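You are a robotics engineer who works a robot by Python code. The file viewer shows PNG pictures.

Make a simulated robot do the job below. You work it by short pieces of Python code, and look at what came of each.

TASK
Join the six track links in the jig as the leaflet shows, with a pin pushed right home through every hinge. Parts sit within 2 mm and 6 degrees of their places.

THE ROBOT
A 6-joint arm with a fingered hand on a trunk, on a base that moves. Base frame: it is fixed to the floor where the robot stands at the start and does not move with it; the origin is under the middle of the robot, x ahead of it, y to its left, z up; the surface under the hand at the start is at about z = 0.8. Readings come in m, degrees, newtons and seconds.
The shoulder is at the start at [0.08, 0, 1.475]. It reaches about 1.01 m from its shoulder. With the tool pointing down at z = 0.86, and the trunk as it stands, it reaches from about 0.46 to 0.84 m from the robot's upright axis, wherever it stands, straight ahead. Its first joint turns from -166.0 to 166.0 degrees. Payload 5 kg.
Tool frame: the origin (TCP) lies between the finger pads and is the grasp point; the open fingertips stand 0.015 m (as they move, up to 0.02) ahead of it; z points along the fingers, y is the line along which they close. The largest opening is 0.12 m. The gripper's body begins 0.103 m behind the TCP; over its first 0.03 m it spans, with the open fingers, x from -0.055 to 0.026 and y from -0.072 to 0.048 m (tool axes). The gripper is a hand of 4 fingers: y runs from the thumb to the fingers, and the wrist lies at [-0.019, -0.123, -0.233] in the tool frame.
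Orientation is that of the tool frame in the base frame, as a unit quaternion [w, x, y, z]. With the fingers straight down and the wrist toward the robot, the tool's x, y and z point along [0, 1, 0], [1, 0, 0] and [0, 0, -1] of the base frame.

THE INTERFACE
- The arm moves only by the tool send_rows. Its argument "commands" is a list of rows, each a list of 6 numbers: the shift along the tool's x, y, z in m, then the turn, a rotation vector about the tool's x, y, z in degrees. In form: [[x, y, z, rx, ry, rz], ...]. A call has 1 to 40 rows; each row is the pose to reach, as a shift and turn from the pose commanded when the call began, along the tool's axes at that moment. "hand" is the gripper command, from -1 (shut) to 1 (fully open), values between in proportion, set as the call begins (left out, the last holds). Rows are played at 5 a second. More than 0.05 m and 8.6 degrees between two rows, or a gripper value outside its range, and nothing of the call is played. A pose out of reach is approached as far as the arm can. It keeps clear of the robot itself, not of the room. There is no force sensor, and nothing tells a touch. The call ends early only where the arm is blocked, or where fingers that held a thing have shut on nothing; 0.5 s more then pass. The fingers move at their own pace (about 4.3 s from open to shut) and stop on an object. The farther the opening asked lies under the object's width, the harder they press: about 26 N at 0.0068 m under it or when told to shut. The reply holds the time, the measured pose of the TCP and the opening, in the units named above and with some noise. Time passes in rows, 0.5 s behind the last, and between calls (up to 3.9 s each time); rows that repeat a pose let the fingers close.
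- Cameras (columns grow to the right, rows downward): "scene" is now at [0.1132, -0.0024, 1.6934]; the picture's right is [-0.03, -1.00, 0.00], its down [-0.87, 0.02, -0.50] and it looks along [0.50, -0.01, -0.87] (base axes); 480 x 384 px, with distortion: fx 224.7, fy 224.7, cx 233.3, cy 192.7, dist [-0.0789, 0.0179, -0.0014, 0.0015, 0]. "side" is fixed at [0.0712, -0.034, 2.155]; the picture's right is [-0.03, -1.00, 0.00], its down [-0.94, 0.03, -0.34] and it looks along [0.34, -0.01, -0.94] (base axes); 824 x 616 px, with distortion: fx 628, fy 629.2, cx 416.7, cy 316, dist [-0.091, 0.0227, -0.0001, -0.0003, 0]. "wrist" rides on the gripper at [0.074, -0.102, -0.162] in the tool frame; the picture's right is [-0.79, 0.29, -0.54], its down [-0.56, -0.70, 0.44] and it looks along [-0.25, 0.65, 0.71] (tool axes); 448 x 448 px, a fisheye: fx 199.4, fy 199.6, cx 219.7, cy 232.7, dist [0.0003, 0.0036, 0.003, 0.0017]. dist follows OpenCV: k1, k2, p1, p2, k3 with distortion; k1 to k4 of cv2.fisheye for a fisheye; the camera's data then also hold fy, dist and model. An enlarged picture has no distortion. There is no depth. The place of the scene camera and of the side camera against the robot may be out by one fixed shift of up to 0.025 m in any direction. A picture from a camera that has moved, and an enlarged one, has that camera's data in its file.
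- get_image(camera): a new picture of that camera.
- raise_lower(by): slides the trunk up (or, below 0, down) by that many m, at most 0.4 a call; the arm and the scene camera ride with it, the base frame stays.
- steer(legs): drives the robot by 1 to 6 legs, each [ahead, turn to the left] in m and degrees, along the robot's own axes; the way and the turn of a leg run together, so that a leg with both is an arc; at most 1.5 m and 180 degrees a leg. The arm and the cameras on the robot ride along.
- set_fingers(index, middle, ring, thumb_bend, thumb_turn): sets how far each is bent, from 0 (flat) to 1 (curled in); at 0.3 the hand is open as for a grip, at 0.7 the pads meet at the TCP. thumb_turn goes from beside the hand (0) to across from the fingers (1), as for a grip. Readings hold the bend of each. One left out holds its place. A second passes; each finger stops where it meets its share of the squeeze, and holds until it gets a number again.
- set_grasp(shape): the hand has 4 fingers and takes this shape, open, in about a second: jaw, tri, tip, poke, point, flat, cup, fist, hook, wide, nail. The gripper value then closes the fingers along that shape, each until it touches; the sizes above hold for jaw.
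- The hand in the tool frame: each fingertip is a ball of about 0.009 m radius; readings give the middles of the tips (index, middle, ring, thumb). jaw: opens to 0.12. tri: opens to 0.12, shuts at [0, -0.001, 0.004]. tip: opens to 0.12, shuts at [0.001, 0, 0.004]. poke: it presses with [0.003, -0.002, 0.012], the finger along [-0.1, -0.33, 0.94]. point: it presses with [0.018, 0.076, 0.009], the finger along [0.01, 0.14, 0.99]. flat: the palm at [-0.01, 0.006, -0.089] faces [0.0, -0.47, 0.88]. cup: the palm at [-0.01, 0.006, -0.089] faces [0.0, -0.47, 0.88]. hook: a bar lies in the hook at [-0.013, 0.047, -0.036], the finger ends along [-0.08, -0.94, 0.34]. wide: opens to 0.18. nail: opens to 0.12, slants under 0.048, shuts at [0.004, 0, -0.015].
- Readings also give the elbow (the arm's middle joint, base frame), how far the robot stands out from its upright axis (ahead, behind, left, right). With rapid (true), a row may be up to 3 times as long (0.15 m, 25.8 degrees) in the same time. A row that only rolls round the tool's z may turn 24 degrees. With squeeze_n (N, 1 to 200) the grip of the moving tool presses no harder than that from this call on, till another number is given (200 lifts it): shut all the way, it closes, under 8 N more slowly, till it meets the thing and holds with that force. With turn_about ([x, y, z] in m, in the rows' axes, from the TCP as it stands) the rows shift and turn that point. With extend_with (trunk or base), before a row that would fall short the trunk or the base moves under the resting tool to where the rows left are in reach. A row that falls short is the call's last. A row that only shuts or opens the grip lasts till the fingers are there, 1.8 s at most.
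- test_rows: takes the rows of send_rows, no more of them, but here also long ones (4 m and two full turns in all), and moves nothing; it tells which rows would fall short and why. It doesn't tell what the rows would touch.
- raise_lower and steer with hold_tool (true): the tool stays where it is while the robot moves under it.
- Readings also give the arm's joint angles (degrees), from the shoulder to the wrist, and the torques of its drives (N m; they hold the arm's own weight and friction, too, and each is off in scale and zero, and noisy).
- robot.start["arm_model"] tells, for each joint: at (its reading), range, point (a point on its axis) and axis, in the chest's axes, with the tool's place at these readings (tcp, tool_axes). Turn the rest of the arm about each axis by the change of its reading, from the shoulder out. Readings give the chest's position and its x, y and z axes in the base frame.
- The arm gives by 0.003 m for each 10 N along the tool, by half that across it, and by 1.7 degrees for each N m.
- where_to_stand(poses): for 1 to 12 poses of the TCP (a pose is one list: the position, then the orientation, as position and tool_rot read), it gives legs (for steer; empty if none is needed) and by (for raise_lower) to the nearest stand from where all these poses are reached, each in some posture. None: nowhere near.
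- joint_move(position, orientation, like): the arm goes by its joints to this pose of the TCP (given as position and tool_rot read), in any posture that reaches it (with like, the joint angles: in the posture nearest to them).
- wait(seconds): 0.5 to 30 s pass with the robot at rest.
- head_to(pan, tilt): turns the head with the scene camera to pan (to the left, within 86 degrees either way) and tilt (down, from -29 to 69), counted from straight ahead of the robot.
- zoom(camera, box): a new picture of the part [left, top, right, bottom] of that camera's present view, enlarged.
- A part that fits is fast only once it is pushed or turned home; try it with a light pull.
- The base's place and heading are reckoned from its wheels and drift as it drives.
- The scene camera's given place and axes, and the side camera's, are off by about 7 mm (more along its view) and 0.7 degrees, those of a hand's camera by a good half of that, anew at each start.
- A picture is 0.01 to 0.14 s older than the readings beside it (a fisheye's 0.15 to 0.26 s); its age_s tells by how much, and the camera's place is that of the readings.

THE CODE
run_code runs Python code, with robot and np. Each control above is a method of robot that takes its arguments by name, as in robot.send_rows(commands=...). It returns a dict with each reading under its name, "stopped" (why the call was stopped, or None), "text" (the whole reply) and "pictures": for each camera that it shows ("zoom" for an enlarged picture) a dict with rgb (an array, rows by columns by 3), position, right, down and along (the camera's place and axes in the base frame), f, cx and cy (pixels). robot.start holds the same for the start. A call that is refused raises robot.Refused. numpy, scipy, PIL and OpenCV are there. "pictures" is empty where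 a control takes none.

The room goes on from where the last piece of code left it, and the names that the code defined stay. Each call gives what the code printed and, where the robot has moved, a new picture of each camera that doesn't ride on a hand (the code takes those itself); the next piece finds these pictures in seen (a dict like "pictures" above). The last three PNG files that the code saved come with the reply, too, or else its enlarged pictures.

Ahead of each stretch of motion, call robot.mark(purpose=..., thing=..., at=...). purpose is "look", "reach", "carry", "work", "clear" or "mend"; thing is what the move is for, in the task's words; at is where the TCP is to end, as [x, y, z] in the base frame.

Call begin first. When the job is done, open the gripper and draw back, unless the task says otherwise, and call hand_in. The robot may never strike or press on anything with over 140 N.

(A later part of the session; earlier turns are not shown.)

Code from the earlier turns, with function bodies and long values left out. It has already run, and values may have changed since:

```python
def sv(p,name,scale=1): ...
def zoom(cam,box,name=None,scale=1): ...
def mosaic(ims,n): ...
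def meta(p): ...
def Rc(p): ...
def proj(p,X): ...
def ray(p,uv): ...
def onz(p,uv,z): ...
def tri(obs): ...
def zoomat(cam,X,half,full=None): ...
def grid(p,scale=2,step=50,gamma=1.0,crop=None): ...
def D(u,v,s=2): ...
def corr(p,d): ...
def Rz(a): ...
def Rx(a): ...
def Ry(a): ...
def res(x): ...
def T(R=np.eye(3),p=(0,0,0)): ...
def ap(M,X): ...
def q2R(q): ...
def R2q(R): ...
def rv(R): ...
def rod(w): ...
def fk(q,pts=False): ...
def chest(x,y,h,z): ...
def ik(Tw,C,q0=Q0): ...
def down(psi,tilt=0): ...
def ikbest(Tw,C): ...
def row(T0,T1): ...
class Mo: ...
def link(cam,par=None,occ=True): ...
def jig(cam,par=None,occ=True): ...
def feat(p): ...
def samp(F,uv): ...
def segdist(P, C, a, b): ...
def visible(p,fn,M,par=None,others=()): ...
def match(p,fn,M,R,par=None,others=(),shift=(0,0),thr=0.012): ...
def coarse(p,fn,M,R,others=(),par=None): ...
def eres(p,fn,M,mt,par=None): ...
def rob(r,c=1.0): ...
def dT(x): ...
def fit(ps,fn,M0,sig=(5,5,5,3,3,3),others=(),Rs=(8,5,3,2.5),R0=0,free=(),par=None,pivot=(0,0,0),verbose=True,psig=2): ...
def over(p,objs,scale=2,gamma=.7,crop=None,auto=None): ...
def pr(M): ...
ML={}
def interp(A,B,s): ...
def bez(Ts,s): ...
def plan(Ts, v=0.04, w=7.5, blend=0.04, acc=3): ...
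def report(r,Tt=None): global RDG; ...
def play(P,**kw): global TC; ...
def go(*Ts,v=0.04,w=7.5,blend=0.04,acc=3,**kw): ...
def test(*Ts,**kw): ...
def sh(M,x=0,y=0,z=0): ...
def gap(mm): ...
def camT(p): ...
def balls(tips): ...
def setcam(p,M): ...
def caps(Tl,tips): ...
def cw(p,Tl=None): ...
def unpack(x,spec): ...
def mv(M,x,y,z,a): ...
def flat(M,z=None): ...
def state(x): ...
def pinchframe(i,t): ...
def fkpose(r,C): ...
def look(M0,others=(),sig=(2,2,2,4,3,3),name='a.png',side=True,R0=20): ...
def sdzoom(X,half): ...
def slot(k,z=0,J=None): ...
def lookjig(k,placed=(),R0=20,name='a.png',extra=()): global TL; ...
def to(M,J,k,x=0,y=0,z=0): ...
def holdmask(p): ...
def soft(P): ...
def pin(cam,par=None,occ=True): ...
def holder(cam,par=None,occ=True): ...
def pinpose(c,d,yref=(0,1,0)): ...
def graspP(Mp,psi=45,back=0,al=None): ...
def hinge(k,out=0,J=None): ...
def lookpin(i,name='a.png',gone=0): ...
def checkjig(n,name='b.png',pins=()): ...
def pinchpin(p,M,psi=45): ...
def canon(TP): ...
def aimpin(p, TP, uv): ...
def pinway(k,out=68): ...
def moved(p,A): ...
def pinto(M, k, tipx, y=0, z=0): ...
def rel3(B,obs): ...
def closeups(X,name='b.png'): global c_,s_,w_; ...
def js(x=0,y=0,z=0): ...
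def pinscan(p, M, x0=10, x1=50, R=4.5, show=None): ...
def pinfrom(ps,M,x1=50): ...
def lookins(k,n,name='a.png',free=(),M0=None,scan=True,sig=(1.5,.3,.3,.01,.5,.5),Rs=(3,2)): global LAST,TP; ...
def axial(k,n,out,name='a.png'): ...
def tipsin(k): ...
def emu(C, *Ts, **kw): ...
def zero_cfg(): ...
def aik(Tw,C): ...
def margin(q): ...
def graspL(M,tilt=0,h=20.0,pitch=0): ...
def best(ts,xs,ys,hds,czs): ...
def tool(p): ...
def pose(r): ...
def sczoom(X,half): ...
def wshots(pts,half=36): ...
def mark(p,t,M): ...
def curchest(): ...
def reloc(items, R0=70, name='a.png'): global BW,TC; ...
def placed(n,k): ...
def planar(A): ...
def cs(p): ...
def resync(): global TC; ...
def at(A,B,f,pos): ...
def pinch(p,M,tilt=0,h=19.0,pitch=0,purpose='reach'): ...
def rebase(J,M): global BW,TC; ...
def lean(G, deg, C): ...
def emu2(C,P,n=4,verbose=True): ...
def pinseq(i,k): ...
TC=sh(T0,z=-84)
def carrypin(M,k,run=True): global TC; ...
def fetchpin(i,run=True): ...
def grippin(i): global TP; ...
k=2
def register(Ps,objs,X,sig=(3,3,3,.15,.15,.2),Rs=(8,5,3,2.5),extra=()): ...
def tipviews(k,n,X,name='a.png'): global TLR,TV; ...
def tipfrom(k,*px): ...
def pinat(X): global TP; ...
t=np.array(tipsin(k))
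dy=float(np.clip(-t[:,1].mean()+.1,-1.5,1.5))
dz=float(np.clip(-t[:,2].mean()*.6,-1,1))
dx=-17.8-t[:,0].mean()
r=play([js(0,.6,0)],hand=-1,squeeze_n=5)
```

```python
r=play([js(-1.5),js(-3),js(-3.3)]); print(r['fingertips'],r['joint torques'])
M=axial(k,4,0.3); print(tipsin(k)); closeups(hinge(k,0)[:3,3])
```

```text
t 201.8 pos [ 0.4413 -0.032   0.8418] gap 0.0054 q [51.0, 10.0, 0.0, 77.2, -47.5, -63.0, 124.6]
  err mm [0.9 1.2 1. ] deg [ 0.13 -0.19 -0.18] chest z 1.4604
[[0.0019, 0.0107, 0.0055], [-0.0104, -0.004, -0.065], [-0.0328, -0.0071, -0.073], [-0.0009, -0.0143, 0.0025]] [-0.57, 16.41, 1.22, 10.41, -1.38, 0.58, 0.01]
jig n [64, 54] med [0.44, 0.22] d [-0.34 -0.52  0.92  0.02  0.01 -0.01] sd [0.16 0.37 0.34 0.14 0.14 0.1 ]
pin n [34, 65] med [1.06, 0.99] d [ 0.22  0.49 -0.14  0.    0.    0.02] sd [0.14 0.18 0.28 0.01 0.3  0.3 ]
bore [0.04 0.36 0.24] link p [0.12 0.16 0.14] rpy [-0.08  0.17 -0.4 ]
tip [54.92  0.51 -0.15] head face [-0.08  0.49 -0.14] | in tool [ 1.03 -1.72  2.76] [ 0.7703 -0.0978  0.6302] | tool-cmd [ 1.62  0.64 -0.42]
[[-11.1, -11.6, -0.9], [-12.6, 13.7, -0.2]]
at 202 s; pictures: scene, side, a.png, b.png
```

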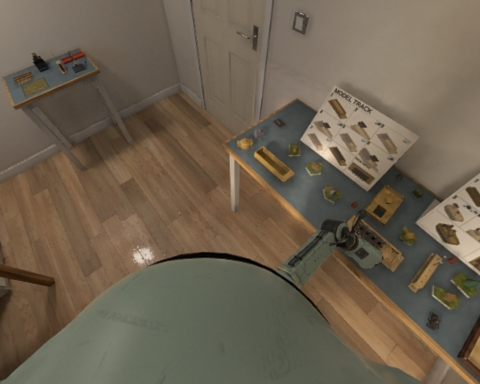

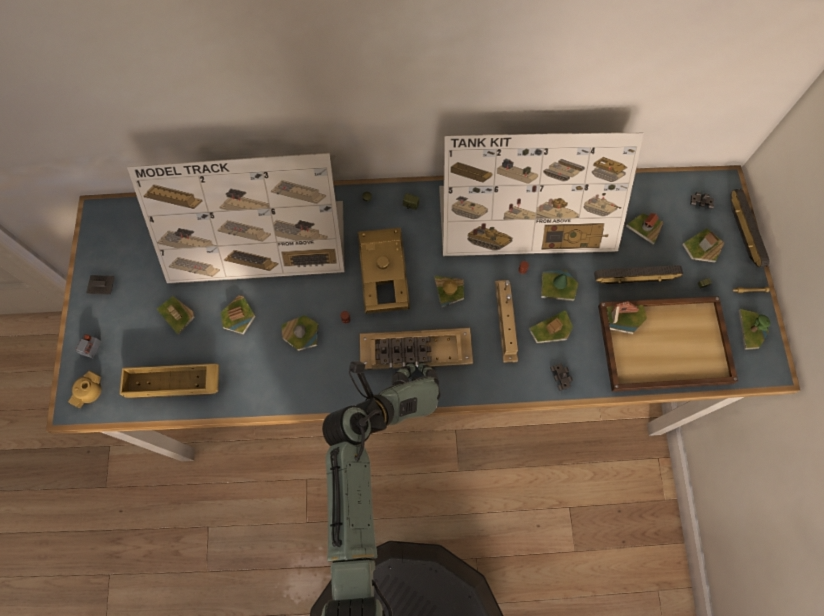

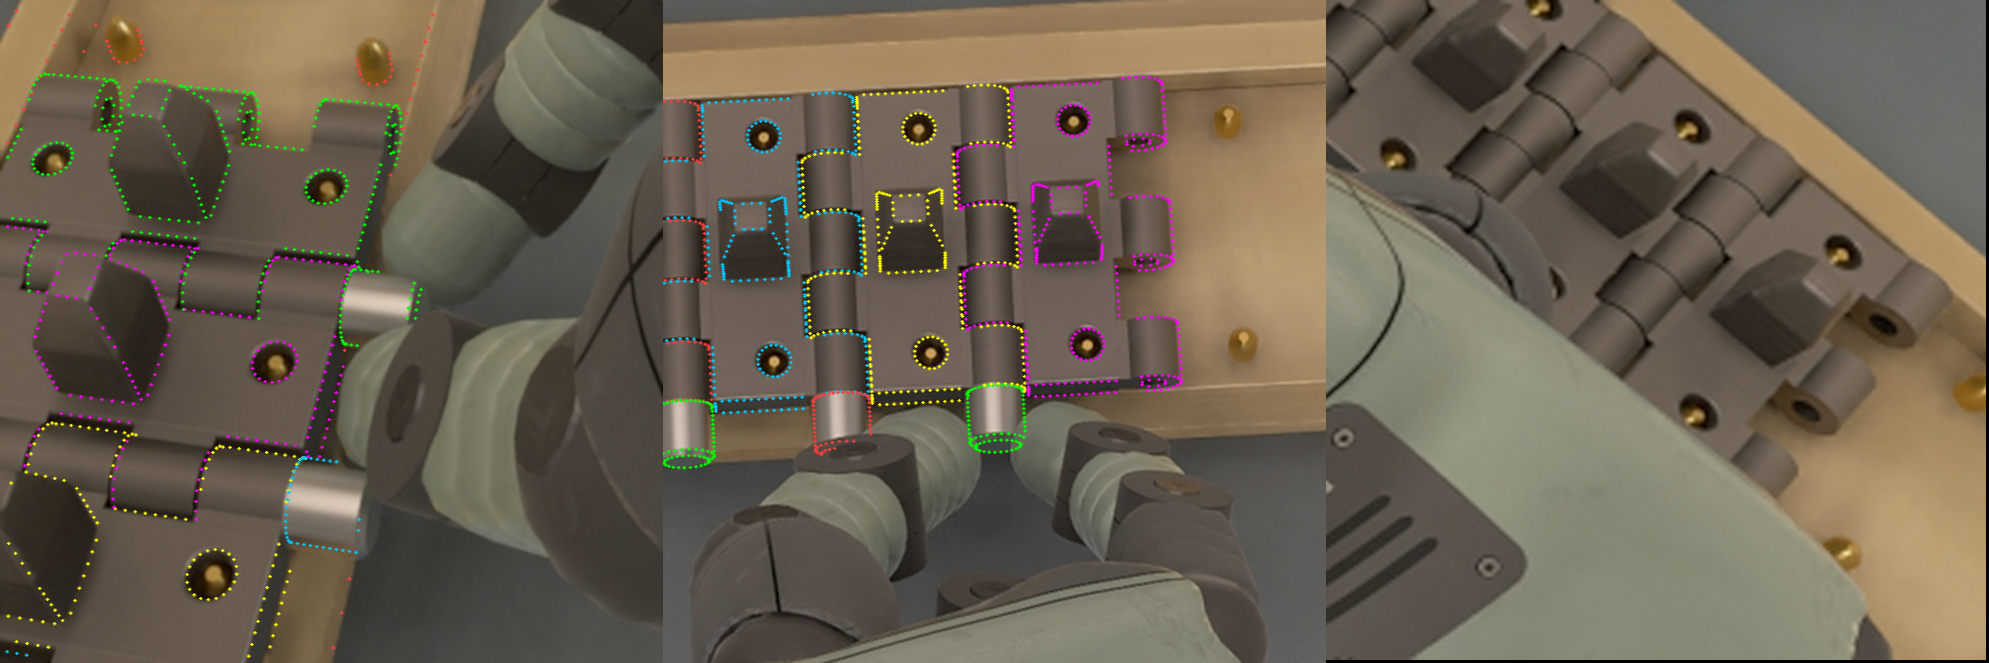

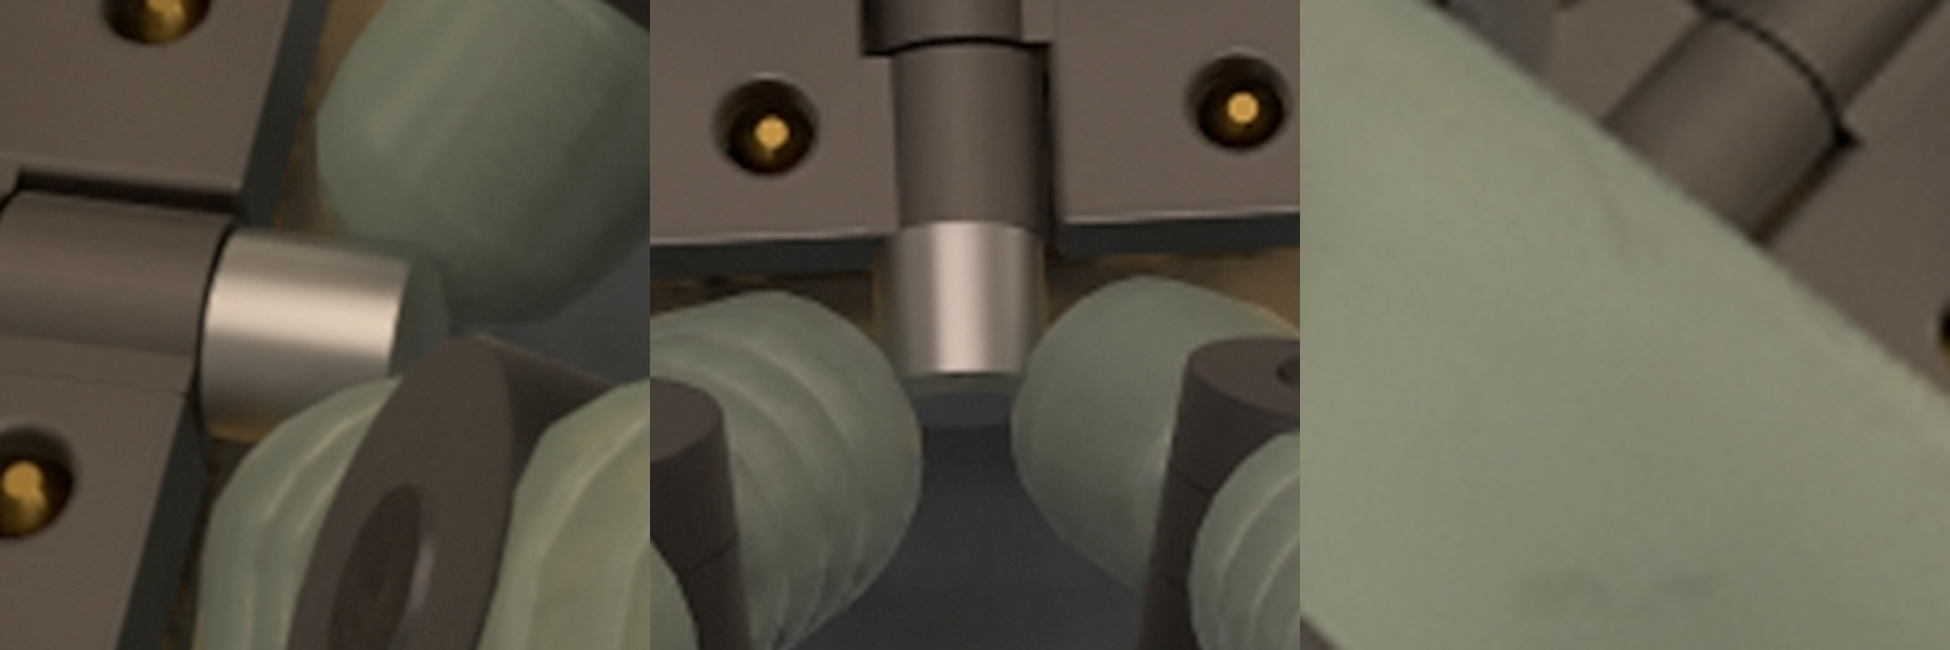

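```python
r=play([js(-1.5,-.2,0),js(-2.2,-.3,0)]); print(r['fingertips'],r['joint torques'])
M=axial(k,4,1); print(tipsin(k)); closeups(hinge(k,0)[:3,3])
```

```text
t 202.7 pos [ 0.4386 -0.0332  0.8418] gap 0.0052 q [50.9, 9.7, 0.0, 77.6, -47.5, -63.2, 124.6]
  err mm [0.4 0.4 1. ] deg [ 0.17 -0.2  -0.28] chest z 1.4604
[[0.0018, 0.009, 0.0049], [-0.0112, -0.0037, -0.0632], [-0.0334, -0.0068, -0.0726], [-0.0011, -0.0123, 0.0026]] [-0.46, 16.41, 0.81, 10.69, -1.29, 0.73, -0.03]
jig n [48, 37] med [0.36, 0.19] d [ 0.53 -0.11  0.79  0.01  0.01  0.01] sd [0.29 0.47 0.49 0.14 0.15 0.13]
pin n [24, 42] med [1.22, 0.64] d [ 1.28  0.33 -0.1   0.    0.    0.  ] sd [0.16 0.2  0.28 0.01 0.3  0.3 ]
bore [-0.07  0.43  0.41] link p [0.01 0.23 0.29] rpy [-0.16  0.18 -0.37]
tip [55.28  0.33 -0.1 ] head face [ 0.28  0.33 -0.1 ] | in tool [ 1.03 -1.72  2.76] [ 0.7703 -0.0978  0.6302] | tool-cmd [ 1.01  1.42 -0.55]
[[-14.2, -9.4, -0.7], [-15.7, 12.2, -0.5]]
at 203 s; pictures: scene, side, a.png, b.png
```

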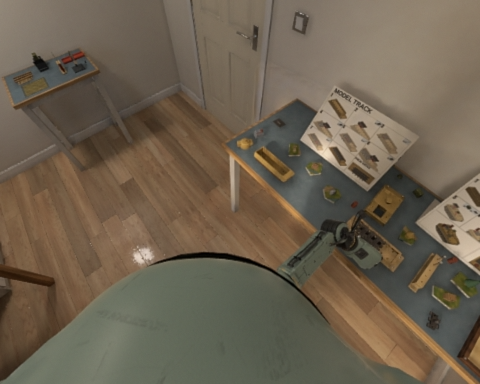

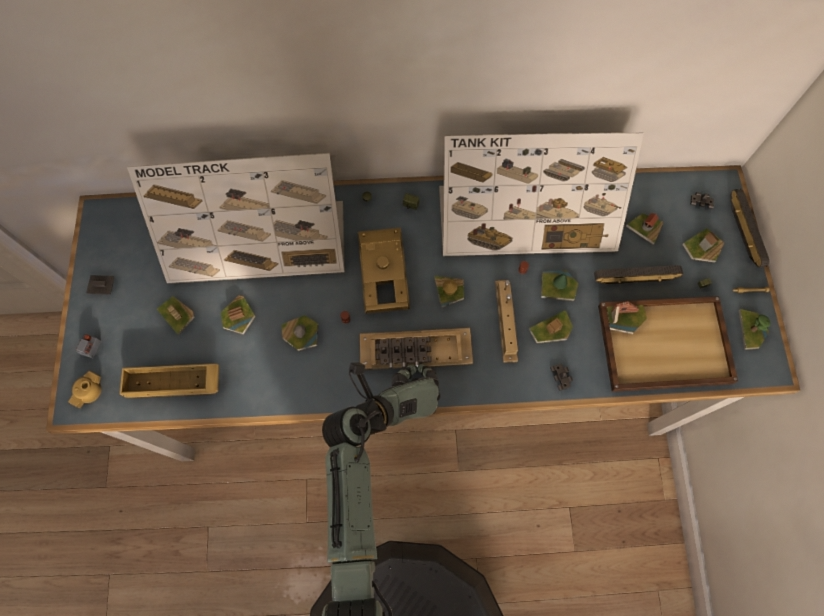

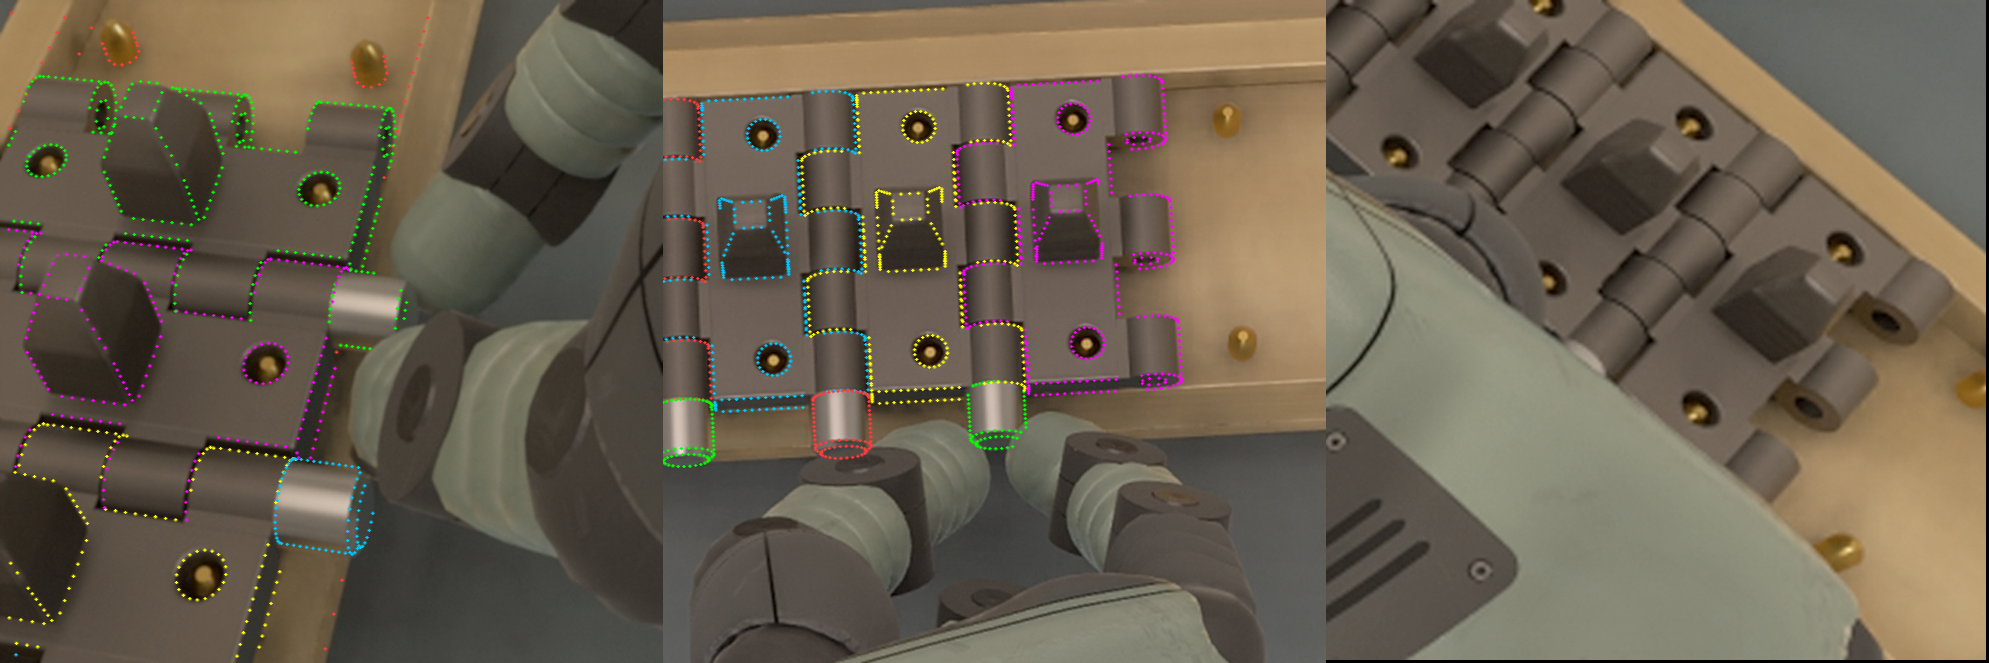

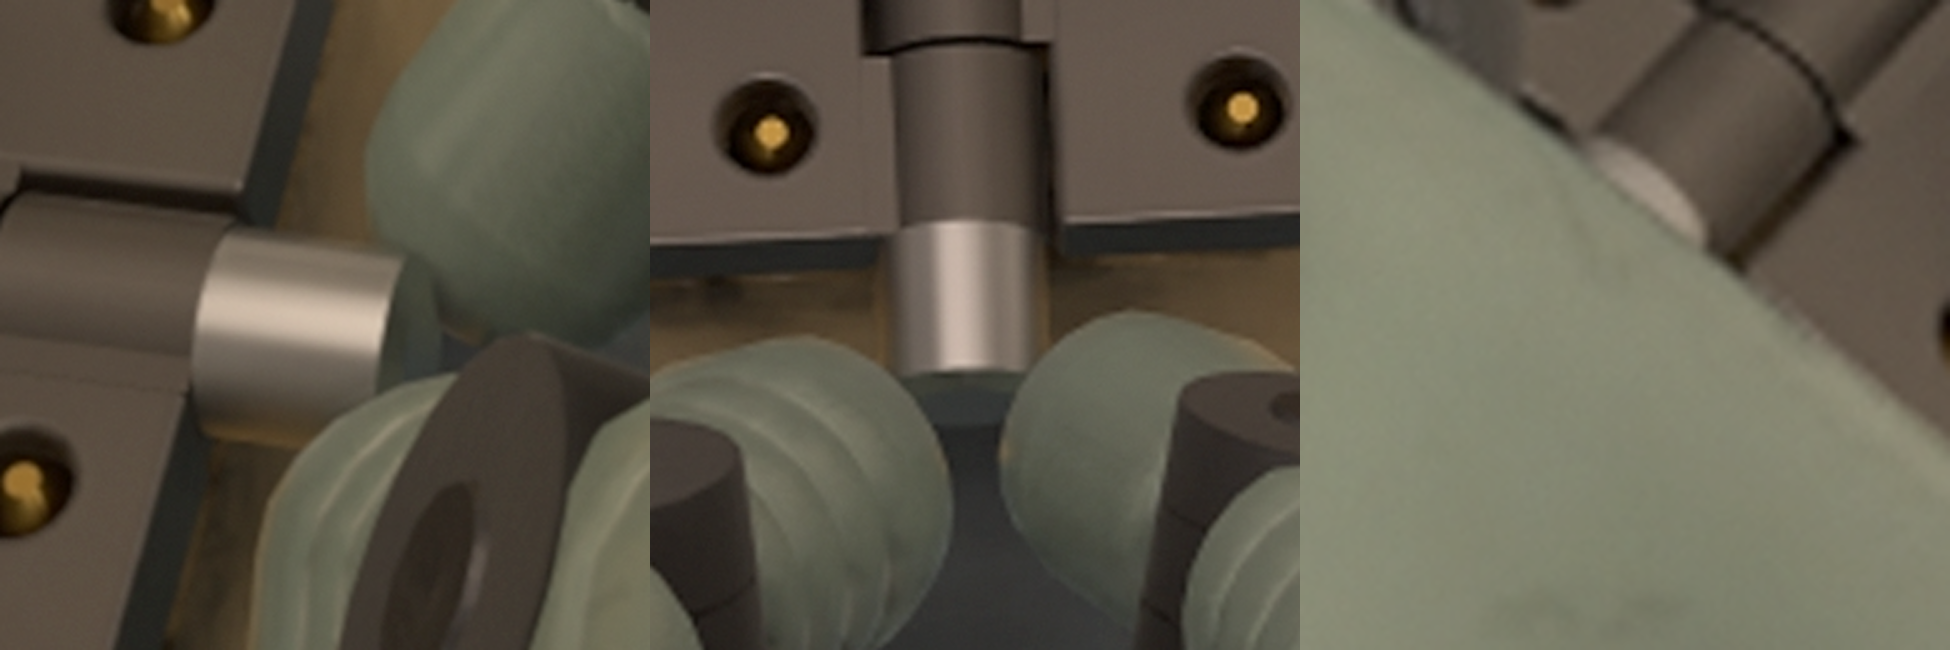

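```python
r=play([js(-3.5,-.8,.3)]); r=play([TC],hand=-1,squeeze_n=25); print(r['fingertips'],r['joint torques'])
r=play([js(x) for x in (3.5,7,10,12,12.5)]); print(r['fingertips'],r['joint torques'])
M=axial(k,4,0); print(tipsin(k)); closeups(hinge(k,0)[:3,3])
```

```text
t 203.4 pos [ 0.4365 -0.0332  0.8411] gap 0.0045 q [51.0, 9.3, 0.0, 78.2, -47.4, -63.2, 124.4]
  err mm [ 1.7  1.4 -0. ] deg [ 0.13 -0.19 -0.18] chest z 1.4604
t 203.9 pos [ 0.4363 -0.0334  0.8413] gap 0.0050 q [51.0, 9.2, 0.0, 78.3, -47.4, -63.2, 124.4]
  err mm [1.5 1.2 0.2] deg [ 0.17 -0.2  -0.28] chest z 1.4604
[[0.0038, 0.0062, 0.0038], [-0.0112, -0.0037, -0.0632], [-0.0334, -0.0068, -0.0726], [0.0001, -0.0107, 0.0021]] [-0.45, 15.72, 1.17, 10.3, -1.34, 0.7, 0.03]
t 205.3 pos [ 0.4422 -0.0332  0.8435] gap 0.0057 q [51.0, 10.6, 0.0, 76.5, -47.5, -63.2, 124.5]
  err mm [-5.1  0.9  2.4] deg [ 0.18  0.06 -0.28] chest z 1.4605
[[0.0023, 0.0104, 0.0047], [-0.0115, -0.0049, -0.0604], [-0.0328, -0.0075, -0.0685], [-0.0029, -0.0101, 0.0019]] [-1.52, 22.49, 0.65, 12.03, -1.56, 2.53, 0.25]
jig n [60, 49] med [0.34, 0.15] d [-0.35 -1.47  0.72 -0.    0.01  0.08] sd [0.17 0.38 0.35 0.14 0.14 0.1 ]
pin n [21, 41] med [0.47, 0.32] d [ 0.44 -0.2   0.13  0.   -0.   -0.01] sd [0.13 0.14 0.26 0.01 0.3  0.3 ]
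bore [ 0.23 -0.3   0.6 ] link p [0.01 0.06 0.41] rpy [-0.09  0.33  0.75]
tip [55.44 -0.21  0.13] head face [ 0.44 -0.2   0.13] | in tool [ 1.03 -1.72  2.76] [ 0.7703 -0.0978  0.6302] | tool-cmd [-3.8   0.81 -0.45]
[[-10.0, -12.1, 0.2], [-13.5, 8.9, -0.7]]
at 205 s; pictures: scene, side, a.png, b.png
```

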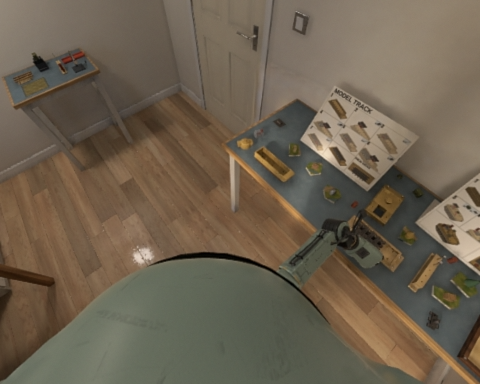

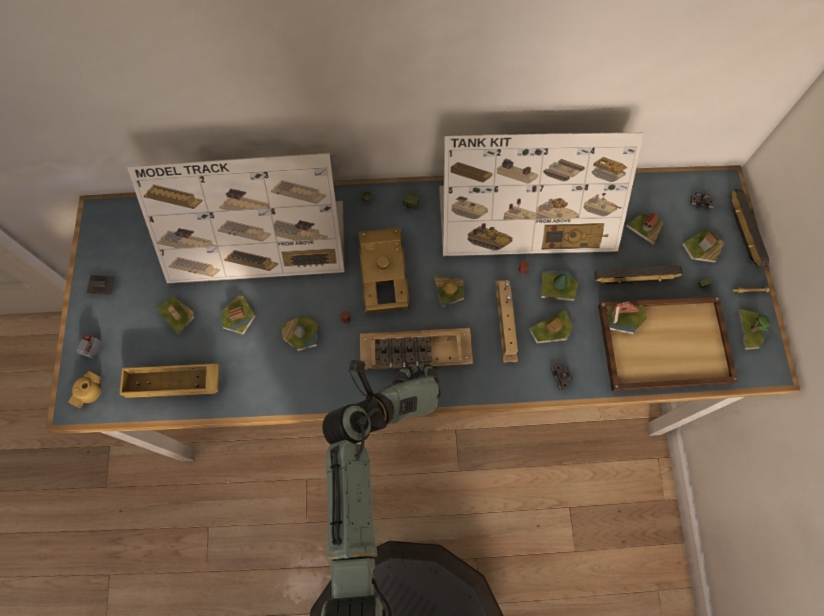

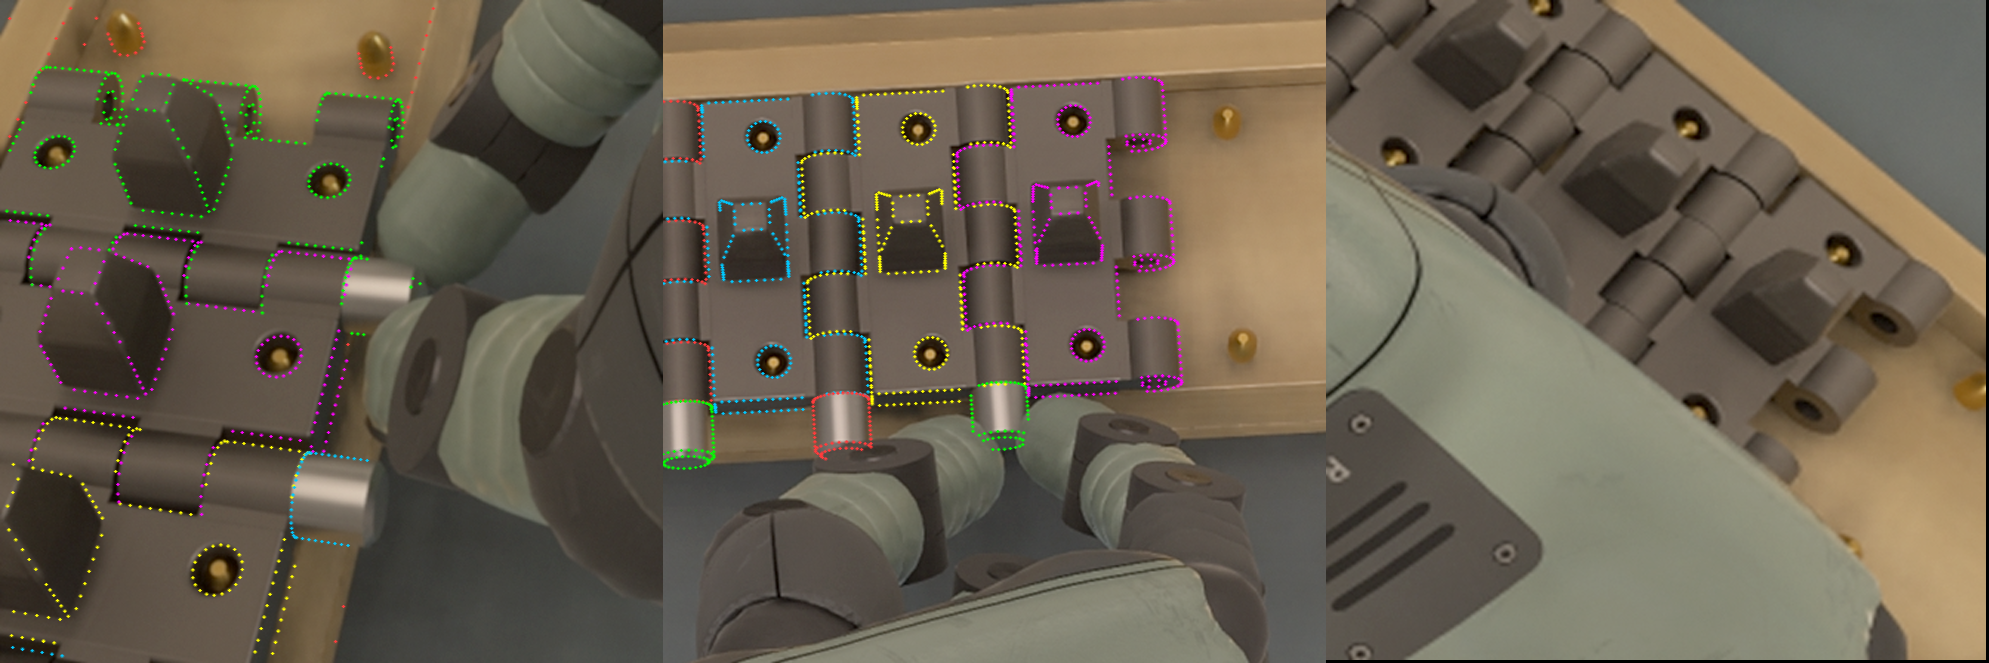

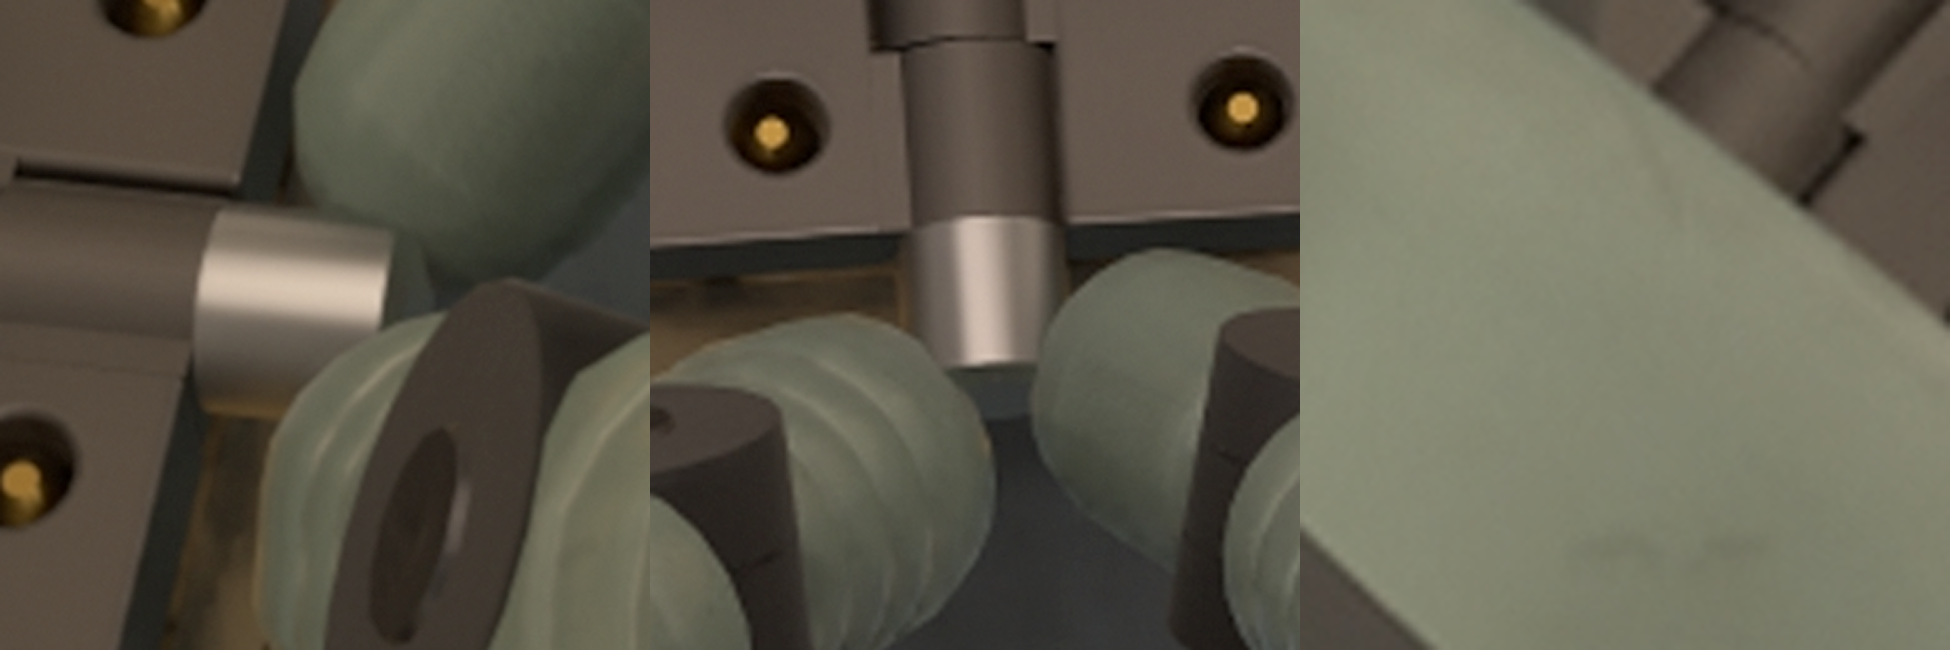

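```python
mark('clear','pin',js(-30))
r=play([js(-3),js(-6),js(-8),js(-8.3)]); print(r['fingertips'],r['joint torques'])
M=axial(k,4,0); print(tipsin(k)); closeups(hinge(k,0)[:3,3])
```

```text
t 206.5 pos [ 0.4378 -0.0344  0.8418] gap 0.0050 q [51.1, 9.7, 0.0, 77.6, -47.4, -63.2, 124.4]
  err mm [-1.2  0.   0.7] deg [ 0.29 -0.05 -0.24] chest z 1.4605
[[0.003, 0.0066, 0.0037], [-0.011, -0.0038, -0.0648], [-0.0329, -0.0069, -0.0728], [-0.0013, -0.006, 0.001]] [-1.37, 18.65, 0.93, 10.4, -1.32, 1.32, 0.03]
jig n [73, 63] med [0.43, 0.2] d [-0.43 -0.7   0.8   0.01  0.02  0.02] sd [0.15 0.35 0.32 0.14 0.14 0.1 ]
pin n [26, 49] med [0.41, 0.84] d [ 0.53  0.15 -0.06 -0.    0.01 -0.  ] sd [0.15 0.17 0.26 0.01 0.3  0.3 ]
bore [-0.02  0.16  0.98] link p [-0.12  0.28  0.72] rpy [0.04 0.56 0.22]
tip [55.53  0.14 -0.07] head face [ 0.53  0.15 -0.06] | in tool [ 1.03 -1.72  2.76] [ 0.7703 -0.0978  0.6302] | tool-cmd [ 0.05  0.62 -1.25]
[[-14.1, -8.6, 0.6], [-17.8, 4.5, 0.1]]
at 207 s; pictures: scene, side, a.png, b.png
```

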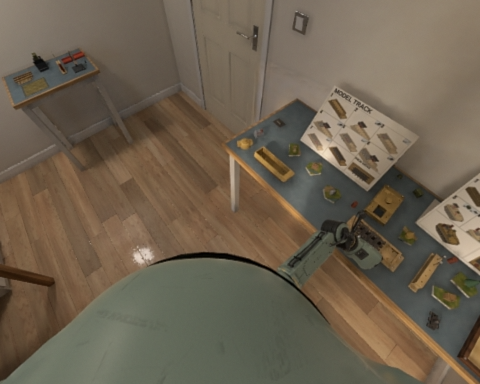

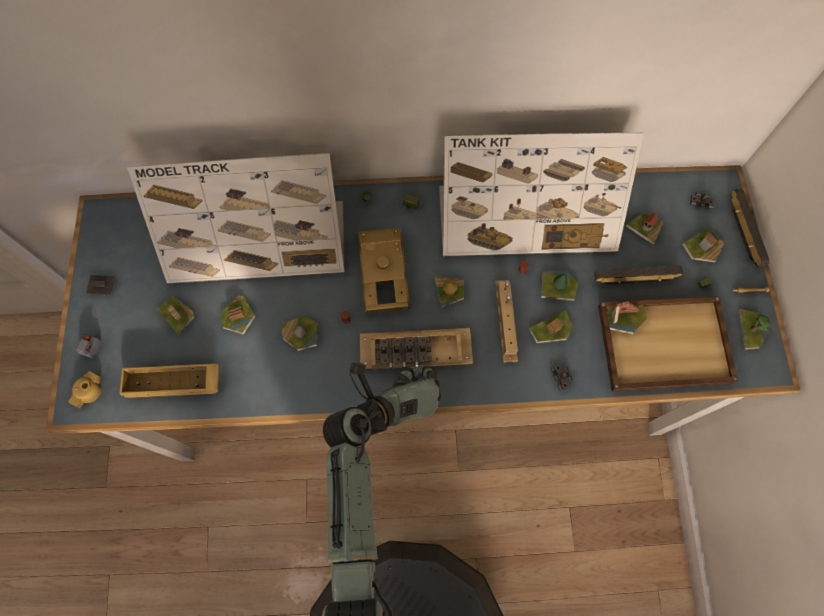

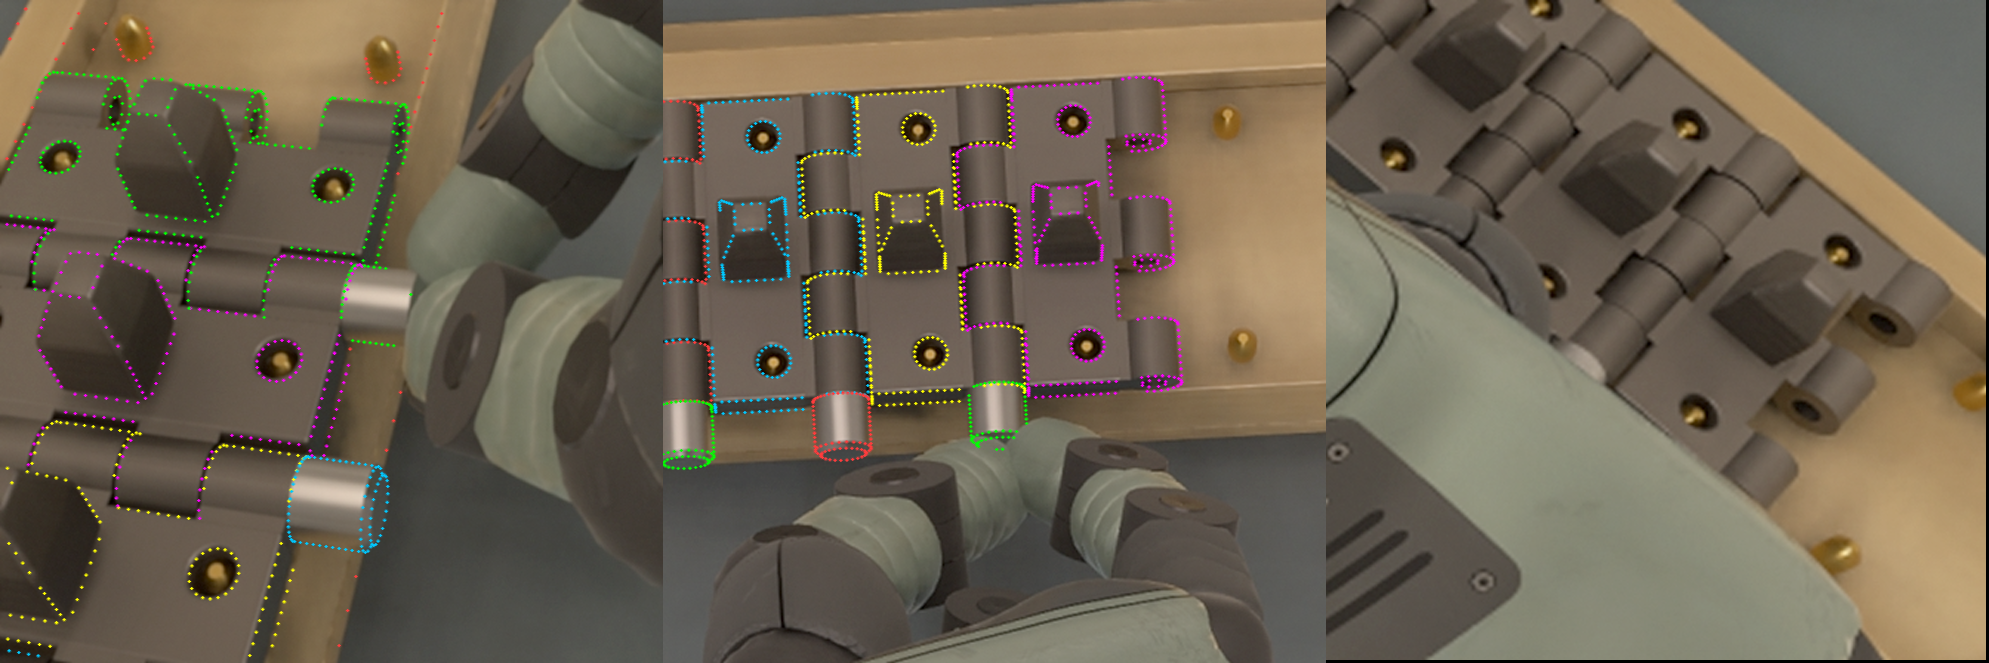

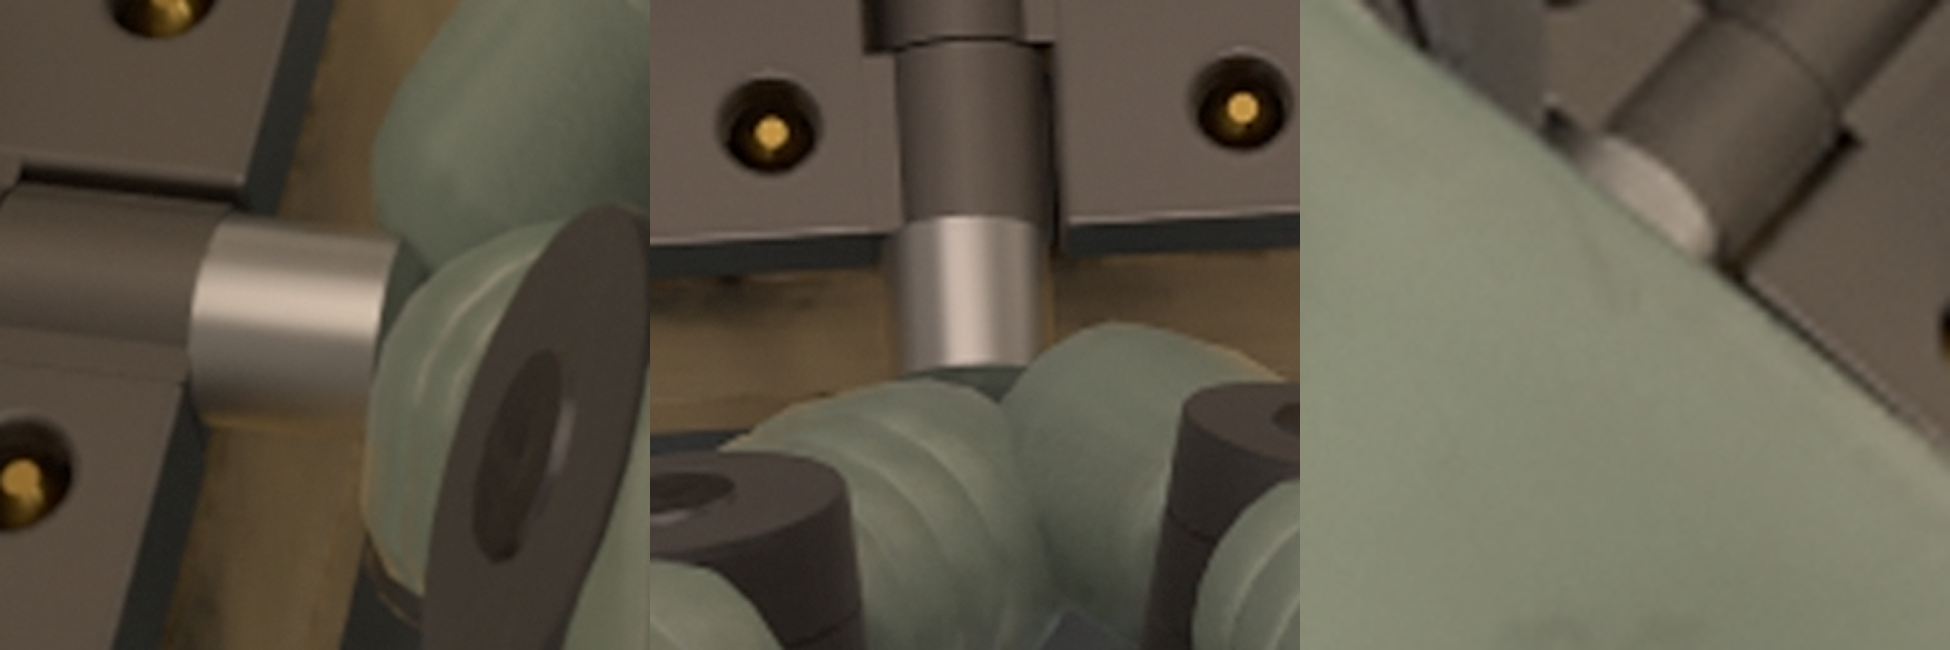

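```python
CUR=curchest(); S0=CUR[:2,3].copy()
res=[]
def bestg(Ml,k,C,tilts):
    b=(-99,None)
    for t in tilts:
        G=graspL(Ml,t,19,-1.5); S_=graspL(slot(k),t,19,-1.5)
        m=min(margin(aik(G,C)),margin(aik(sh(G,z=35),C))+3,margin(aik(S_,C)),margin(aik(sh(S_,z=50),C)))
        if m>b[0]: b=(m,t)
    return b
for h in range(-66,-20,3):
    for d in np.arange(.1,.75,.03):
        for z in (1.30,1.34,1.38,1.42,1.46,1.5):
            xy=S0+d*np.array([np.cos(np.radians(h)),np.sin(np.radians(h))])
            if xy[0]>.15 or xy[1]<-.56: continue
            C_=chest(*xy,h,z); a=bestg(ML[5],4,C_,(-10,0,10,20)); b=bestg(ML[6],5,C_,(15,20,25,30))
            res.append((min(a[0],b[0]),h,round(d,2),z,xy.round(3).tolist(),round(a[0]),a[1],round(b[0]),b[1]))
for r_ in sorted(res,key=lambda r:-r[0])[:8]: print(r_)
print('L6'); 
for r_ in sorted(res,key=lambda r:-r[7])[:12]: print(r_)
print('L5')
for r_ in sorted(res,key=lambda r:-r[5])[:12]: print(r_)
```

```text
(np.float64(-13.548449608596258), -57, np.float64(0.64), 1.46, [0.142, -0.547], -14, -10, 6, 30)
(np.float64(-15.245484479986771), -57, np.float64(0.61), 1.46, [0.126, -0.522], -15, -10, 2, 30)
(np.float64(-18.12476668869212), -54, np.float64(0.58), 1.46, [0.134, -0.479], -18, -10, 0, 25)
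(np.float64(-19.235914609026025), -57, np.float64(0.64), 1.42, [0.142, -0.547], -19, -10, 10, 20)
(np.float64(-19.36214692249132), -60, np.float64(0.61), 1.42, [0.098, -0.538], -19, -10, 0, 30)
(np.float64(-20.584000578006), -51, np.float64(0.55), 1.46, [0.14, -0.438], -21, -10, -6, 25)
(np.float64(-21.06492907670409), -57, np.float64(0.61), 1.42, [0.126, -0.522], -21, -10, 6, 25)
(np.float64(-21.97532043997873), -48, np.float64(0.52), 1.46, [0.141, -0.397], -22, 10, -14, 30)
L6
(np.float64(-34.70774673313883), -60, np.float64(0.61), 1.3, [0.098, -0.538], -35, -10, 16, 25)
(np.float64(-34.16736856837437), -57, np.float64(0.64), 1.3, [0.142, -0.547], -34, -10, 16, 20)
(np.float64(-29.664149191371365), -57, np.float64(0.64), 1.34, [0.142, -0.547], -30, -10, 16, 15)
(np.float64(-36.467313275932526), -57, np.float64(0.61), 1.3, [0.126, -0.522], -36, -10, 14, 20)
(np.float64(-36.66325926942298), -60, np.float64(0.58), 1.3, [0.083, -0.512], -37, -10, 13, 25)
(np.float64(-31.80018083532127), -57, np.float64(0.61), 1.34, [0.126, -0.522], -32, -10, 13, 15)
(np.float64(-32.66328995955354), -63, np.float64(0.61), 1.3, [0.07, -0.554], -33, -10, 12, 30)
(np.float64(-30.029604016733686), -60, np.float64(0.61), 1.34, [0.098, -0.538], -30, -10, 12, 25)
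(np.float64(-38.578146482559674), -57, np.float64(0.58), 1.3, [0.109, -0.497], -39, -10, 12, 20)
(np.float64(-24.632959988078056), -57, np.float64(0.64), 1.38, [0.142, -0.547], -25, -10, 12, 20)
(np.float64(-40.43437796991685), -57, np.float64(0.55), 1.3, [0.093, -0.471], -40, -10, 11, 20)
(np.float64(-38.383797399207225), -60, np.float64(0.55), 1.3, [0.068, -0.487], -38, -10, 10, 30)
L5
(-99, -36, np.float64(0.1), 1.46, [-0.126, -0.069], 8, 20, -99, None)
(-99, -33, np.float64(0.1), 1.46, [-0.123, -0.065], 8, 20, -99, None)
(-99, -30, np.float64(0.1), 1.46, [-0.12, -0.06], 8, 20, -99, None)
(-99, -27, np.float64(0.1), 1.46, [-0.118, -0.056], 8, 20, -99, None)
(-99, -24, np.float64(0.1), 1.46, [-0.115, -0.051], 8, 20, -99, None)
(-99, -21, np.float64(0.1), 1.46, [-0.113, -0.046], 8, 20, -99, None)
(-99, -39, np.float64(0.1), 1.46, [-0.129, -0.073], 7, 20, -99, None)
(-99, -48, np.float64(0.16), 1.5, [-0.1, -0.129], 6, 10, -99, None)
(-99, -42, np.float64(0.1), 1.46, [-0.132, -0.077], 6, 20, -99, None)
(-99, -36, np.float64(0.13), 1.5, [-0.101, -0.087], 6, 20, -99, None)
(-99, -54, np.float64(0.19), 1.5, [-0.095, -0.164], 5, 10, -99, None)
(-99, -51, np.float64(0.13), 1.46, [-0.125, -0.111], 5, 10, -99, None)
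at 207 s; pictures: none, as the robot has not moved
```

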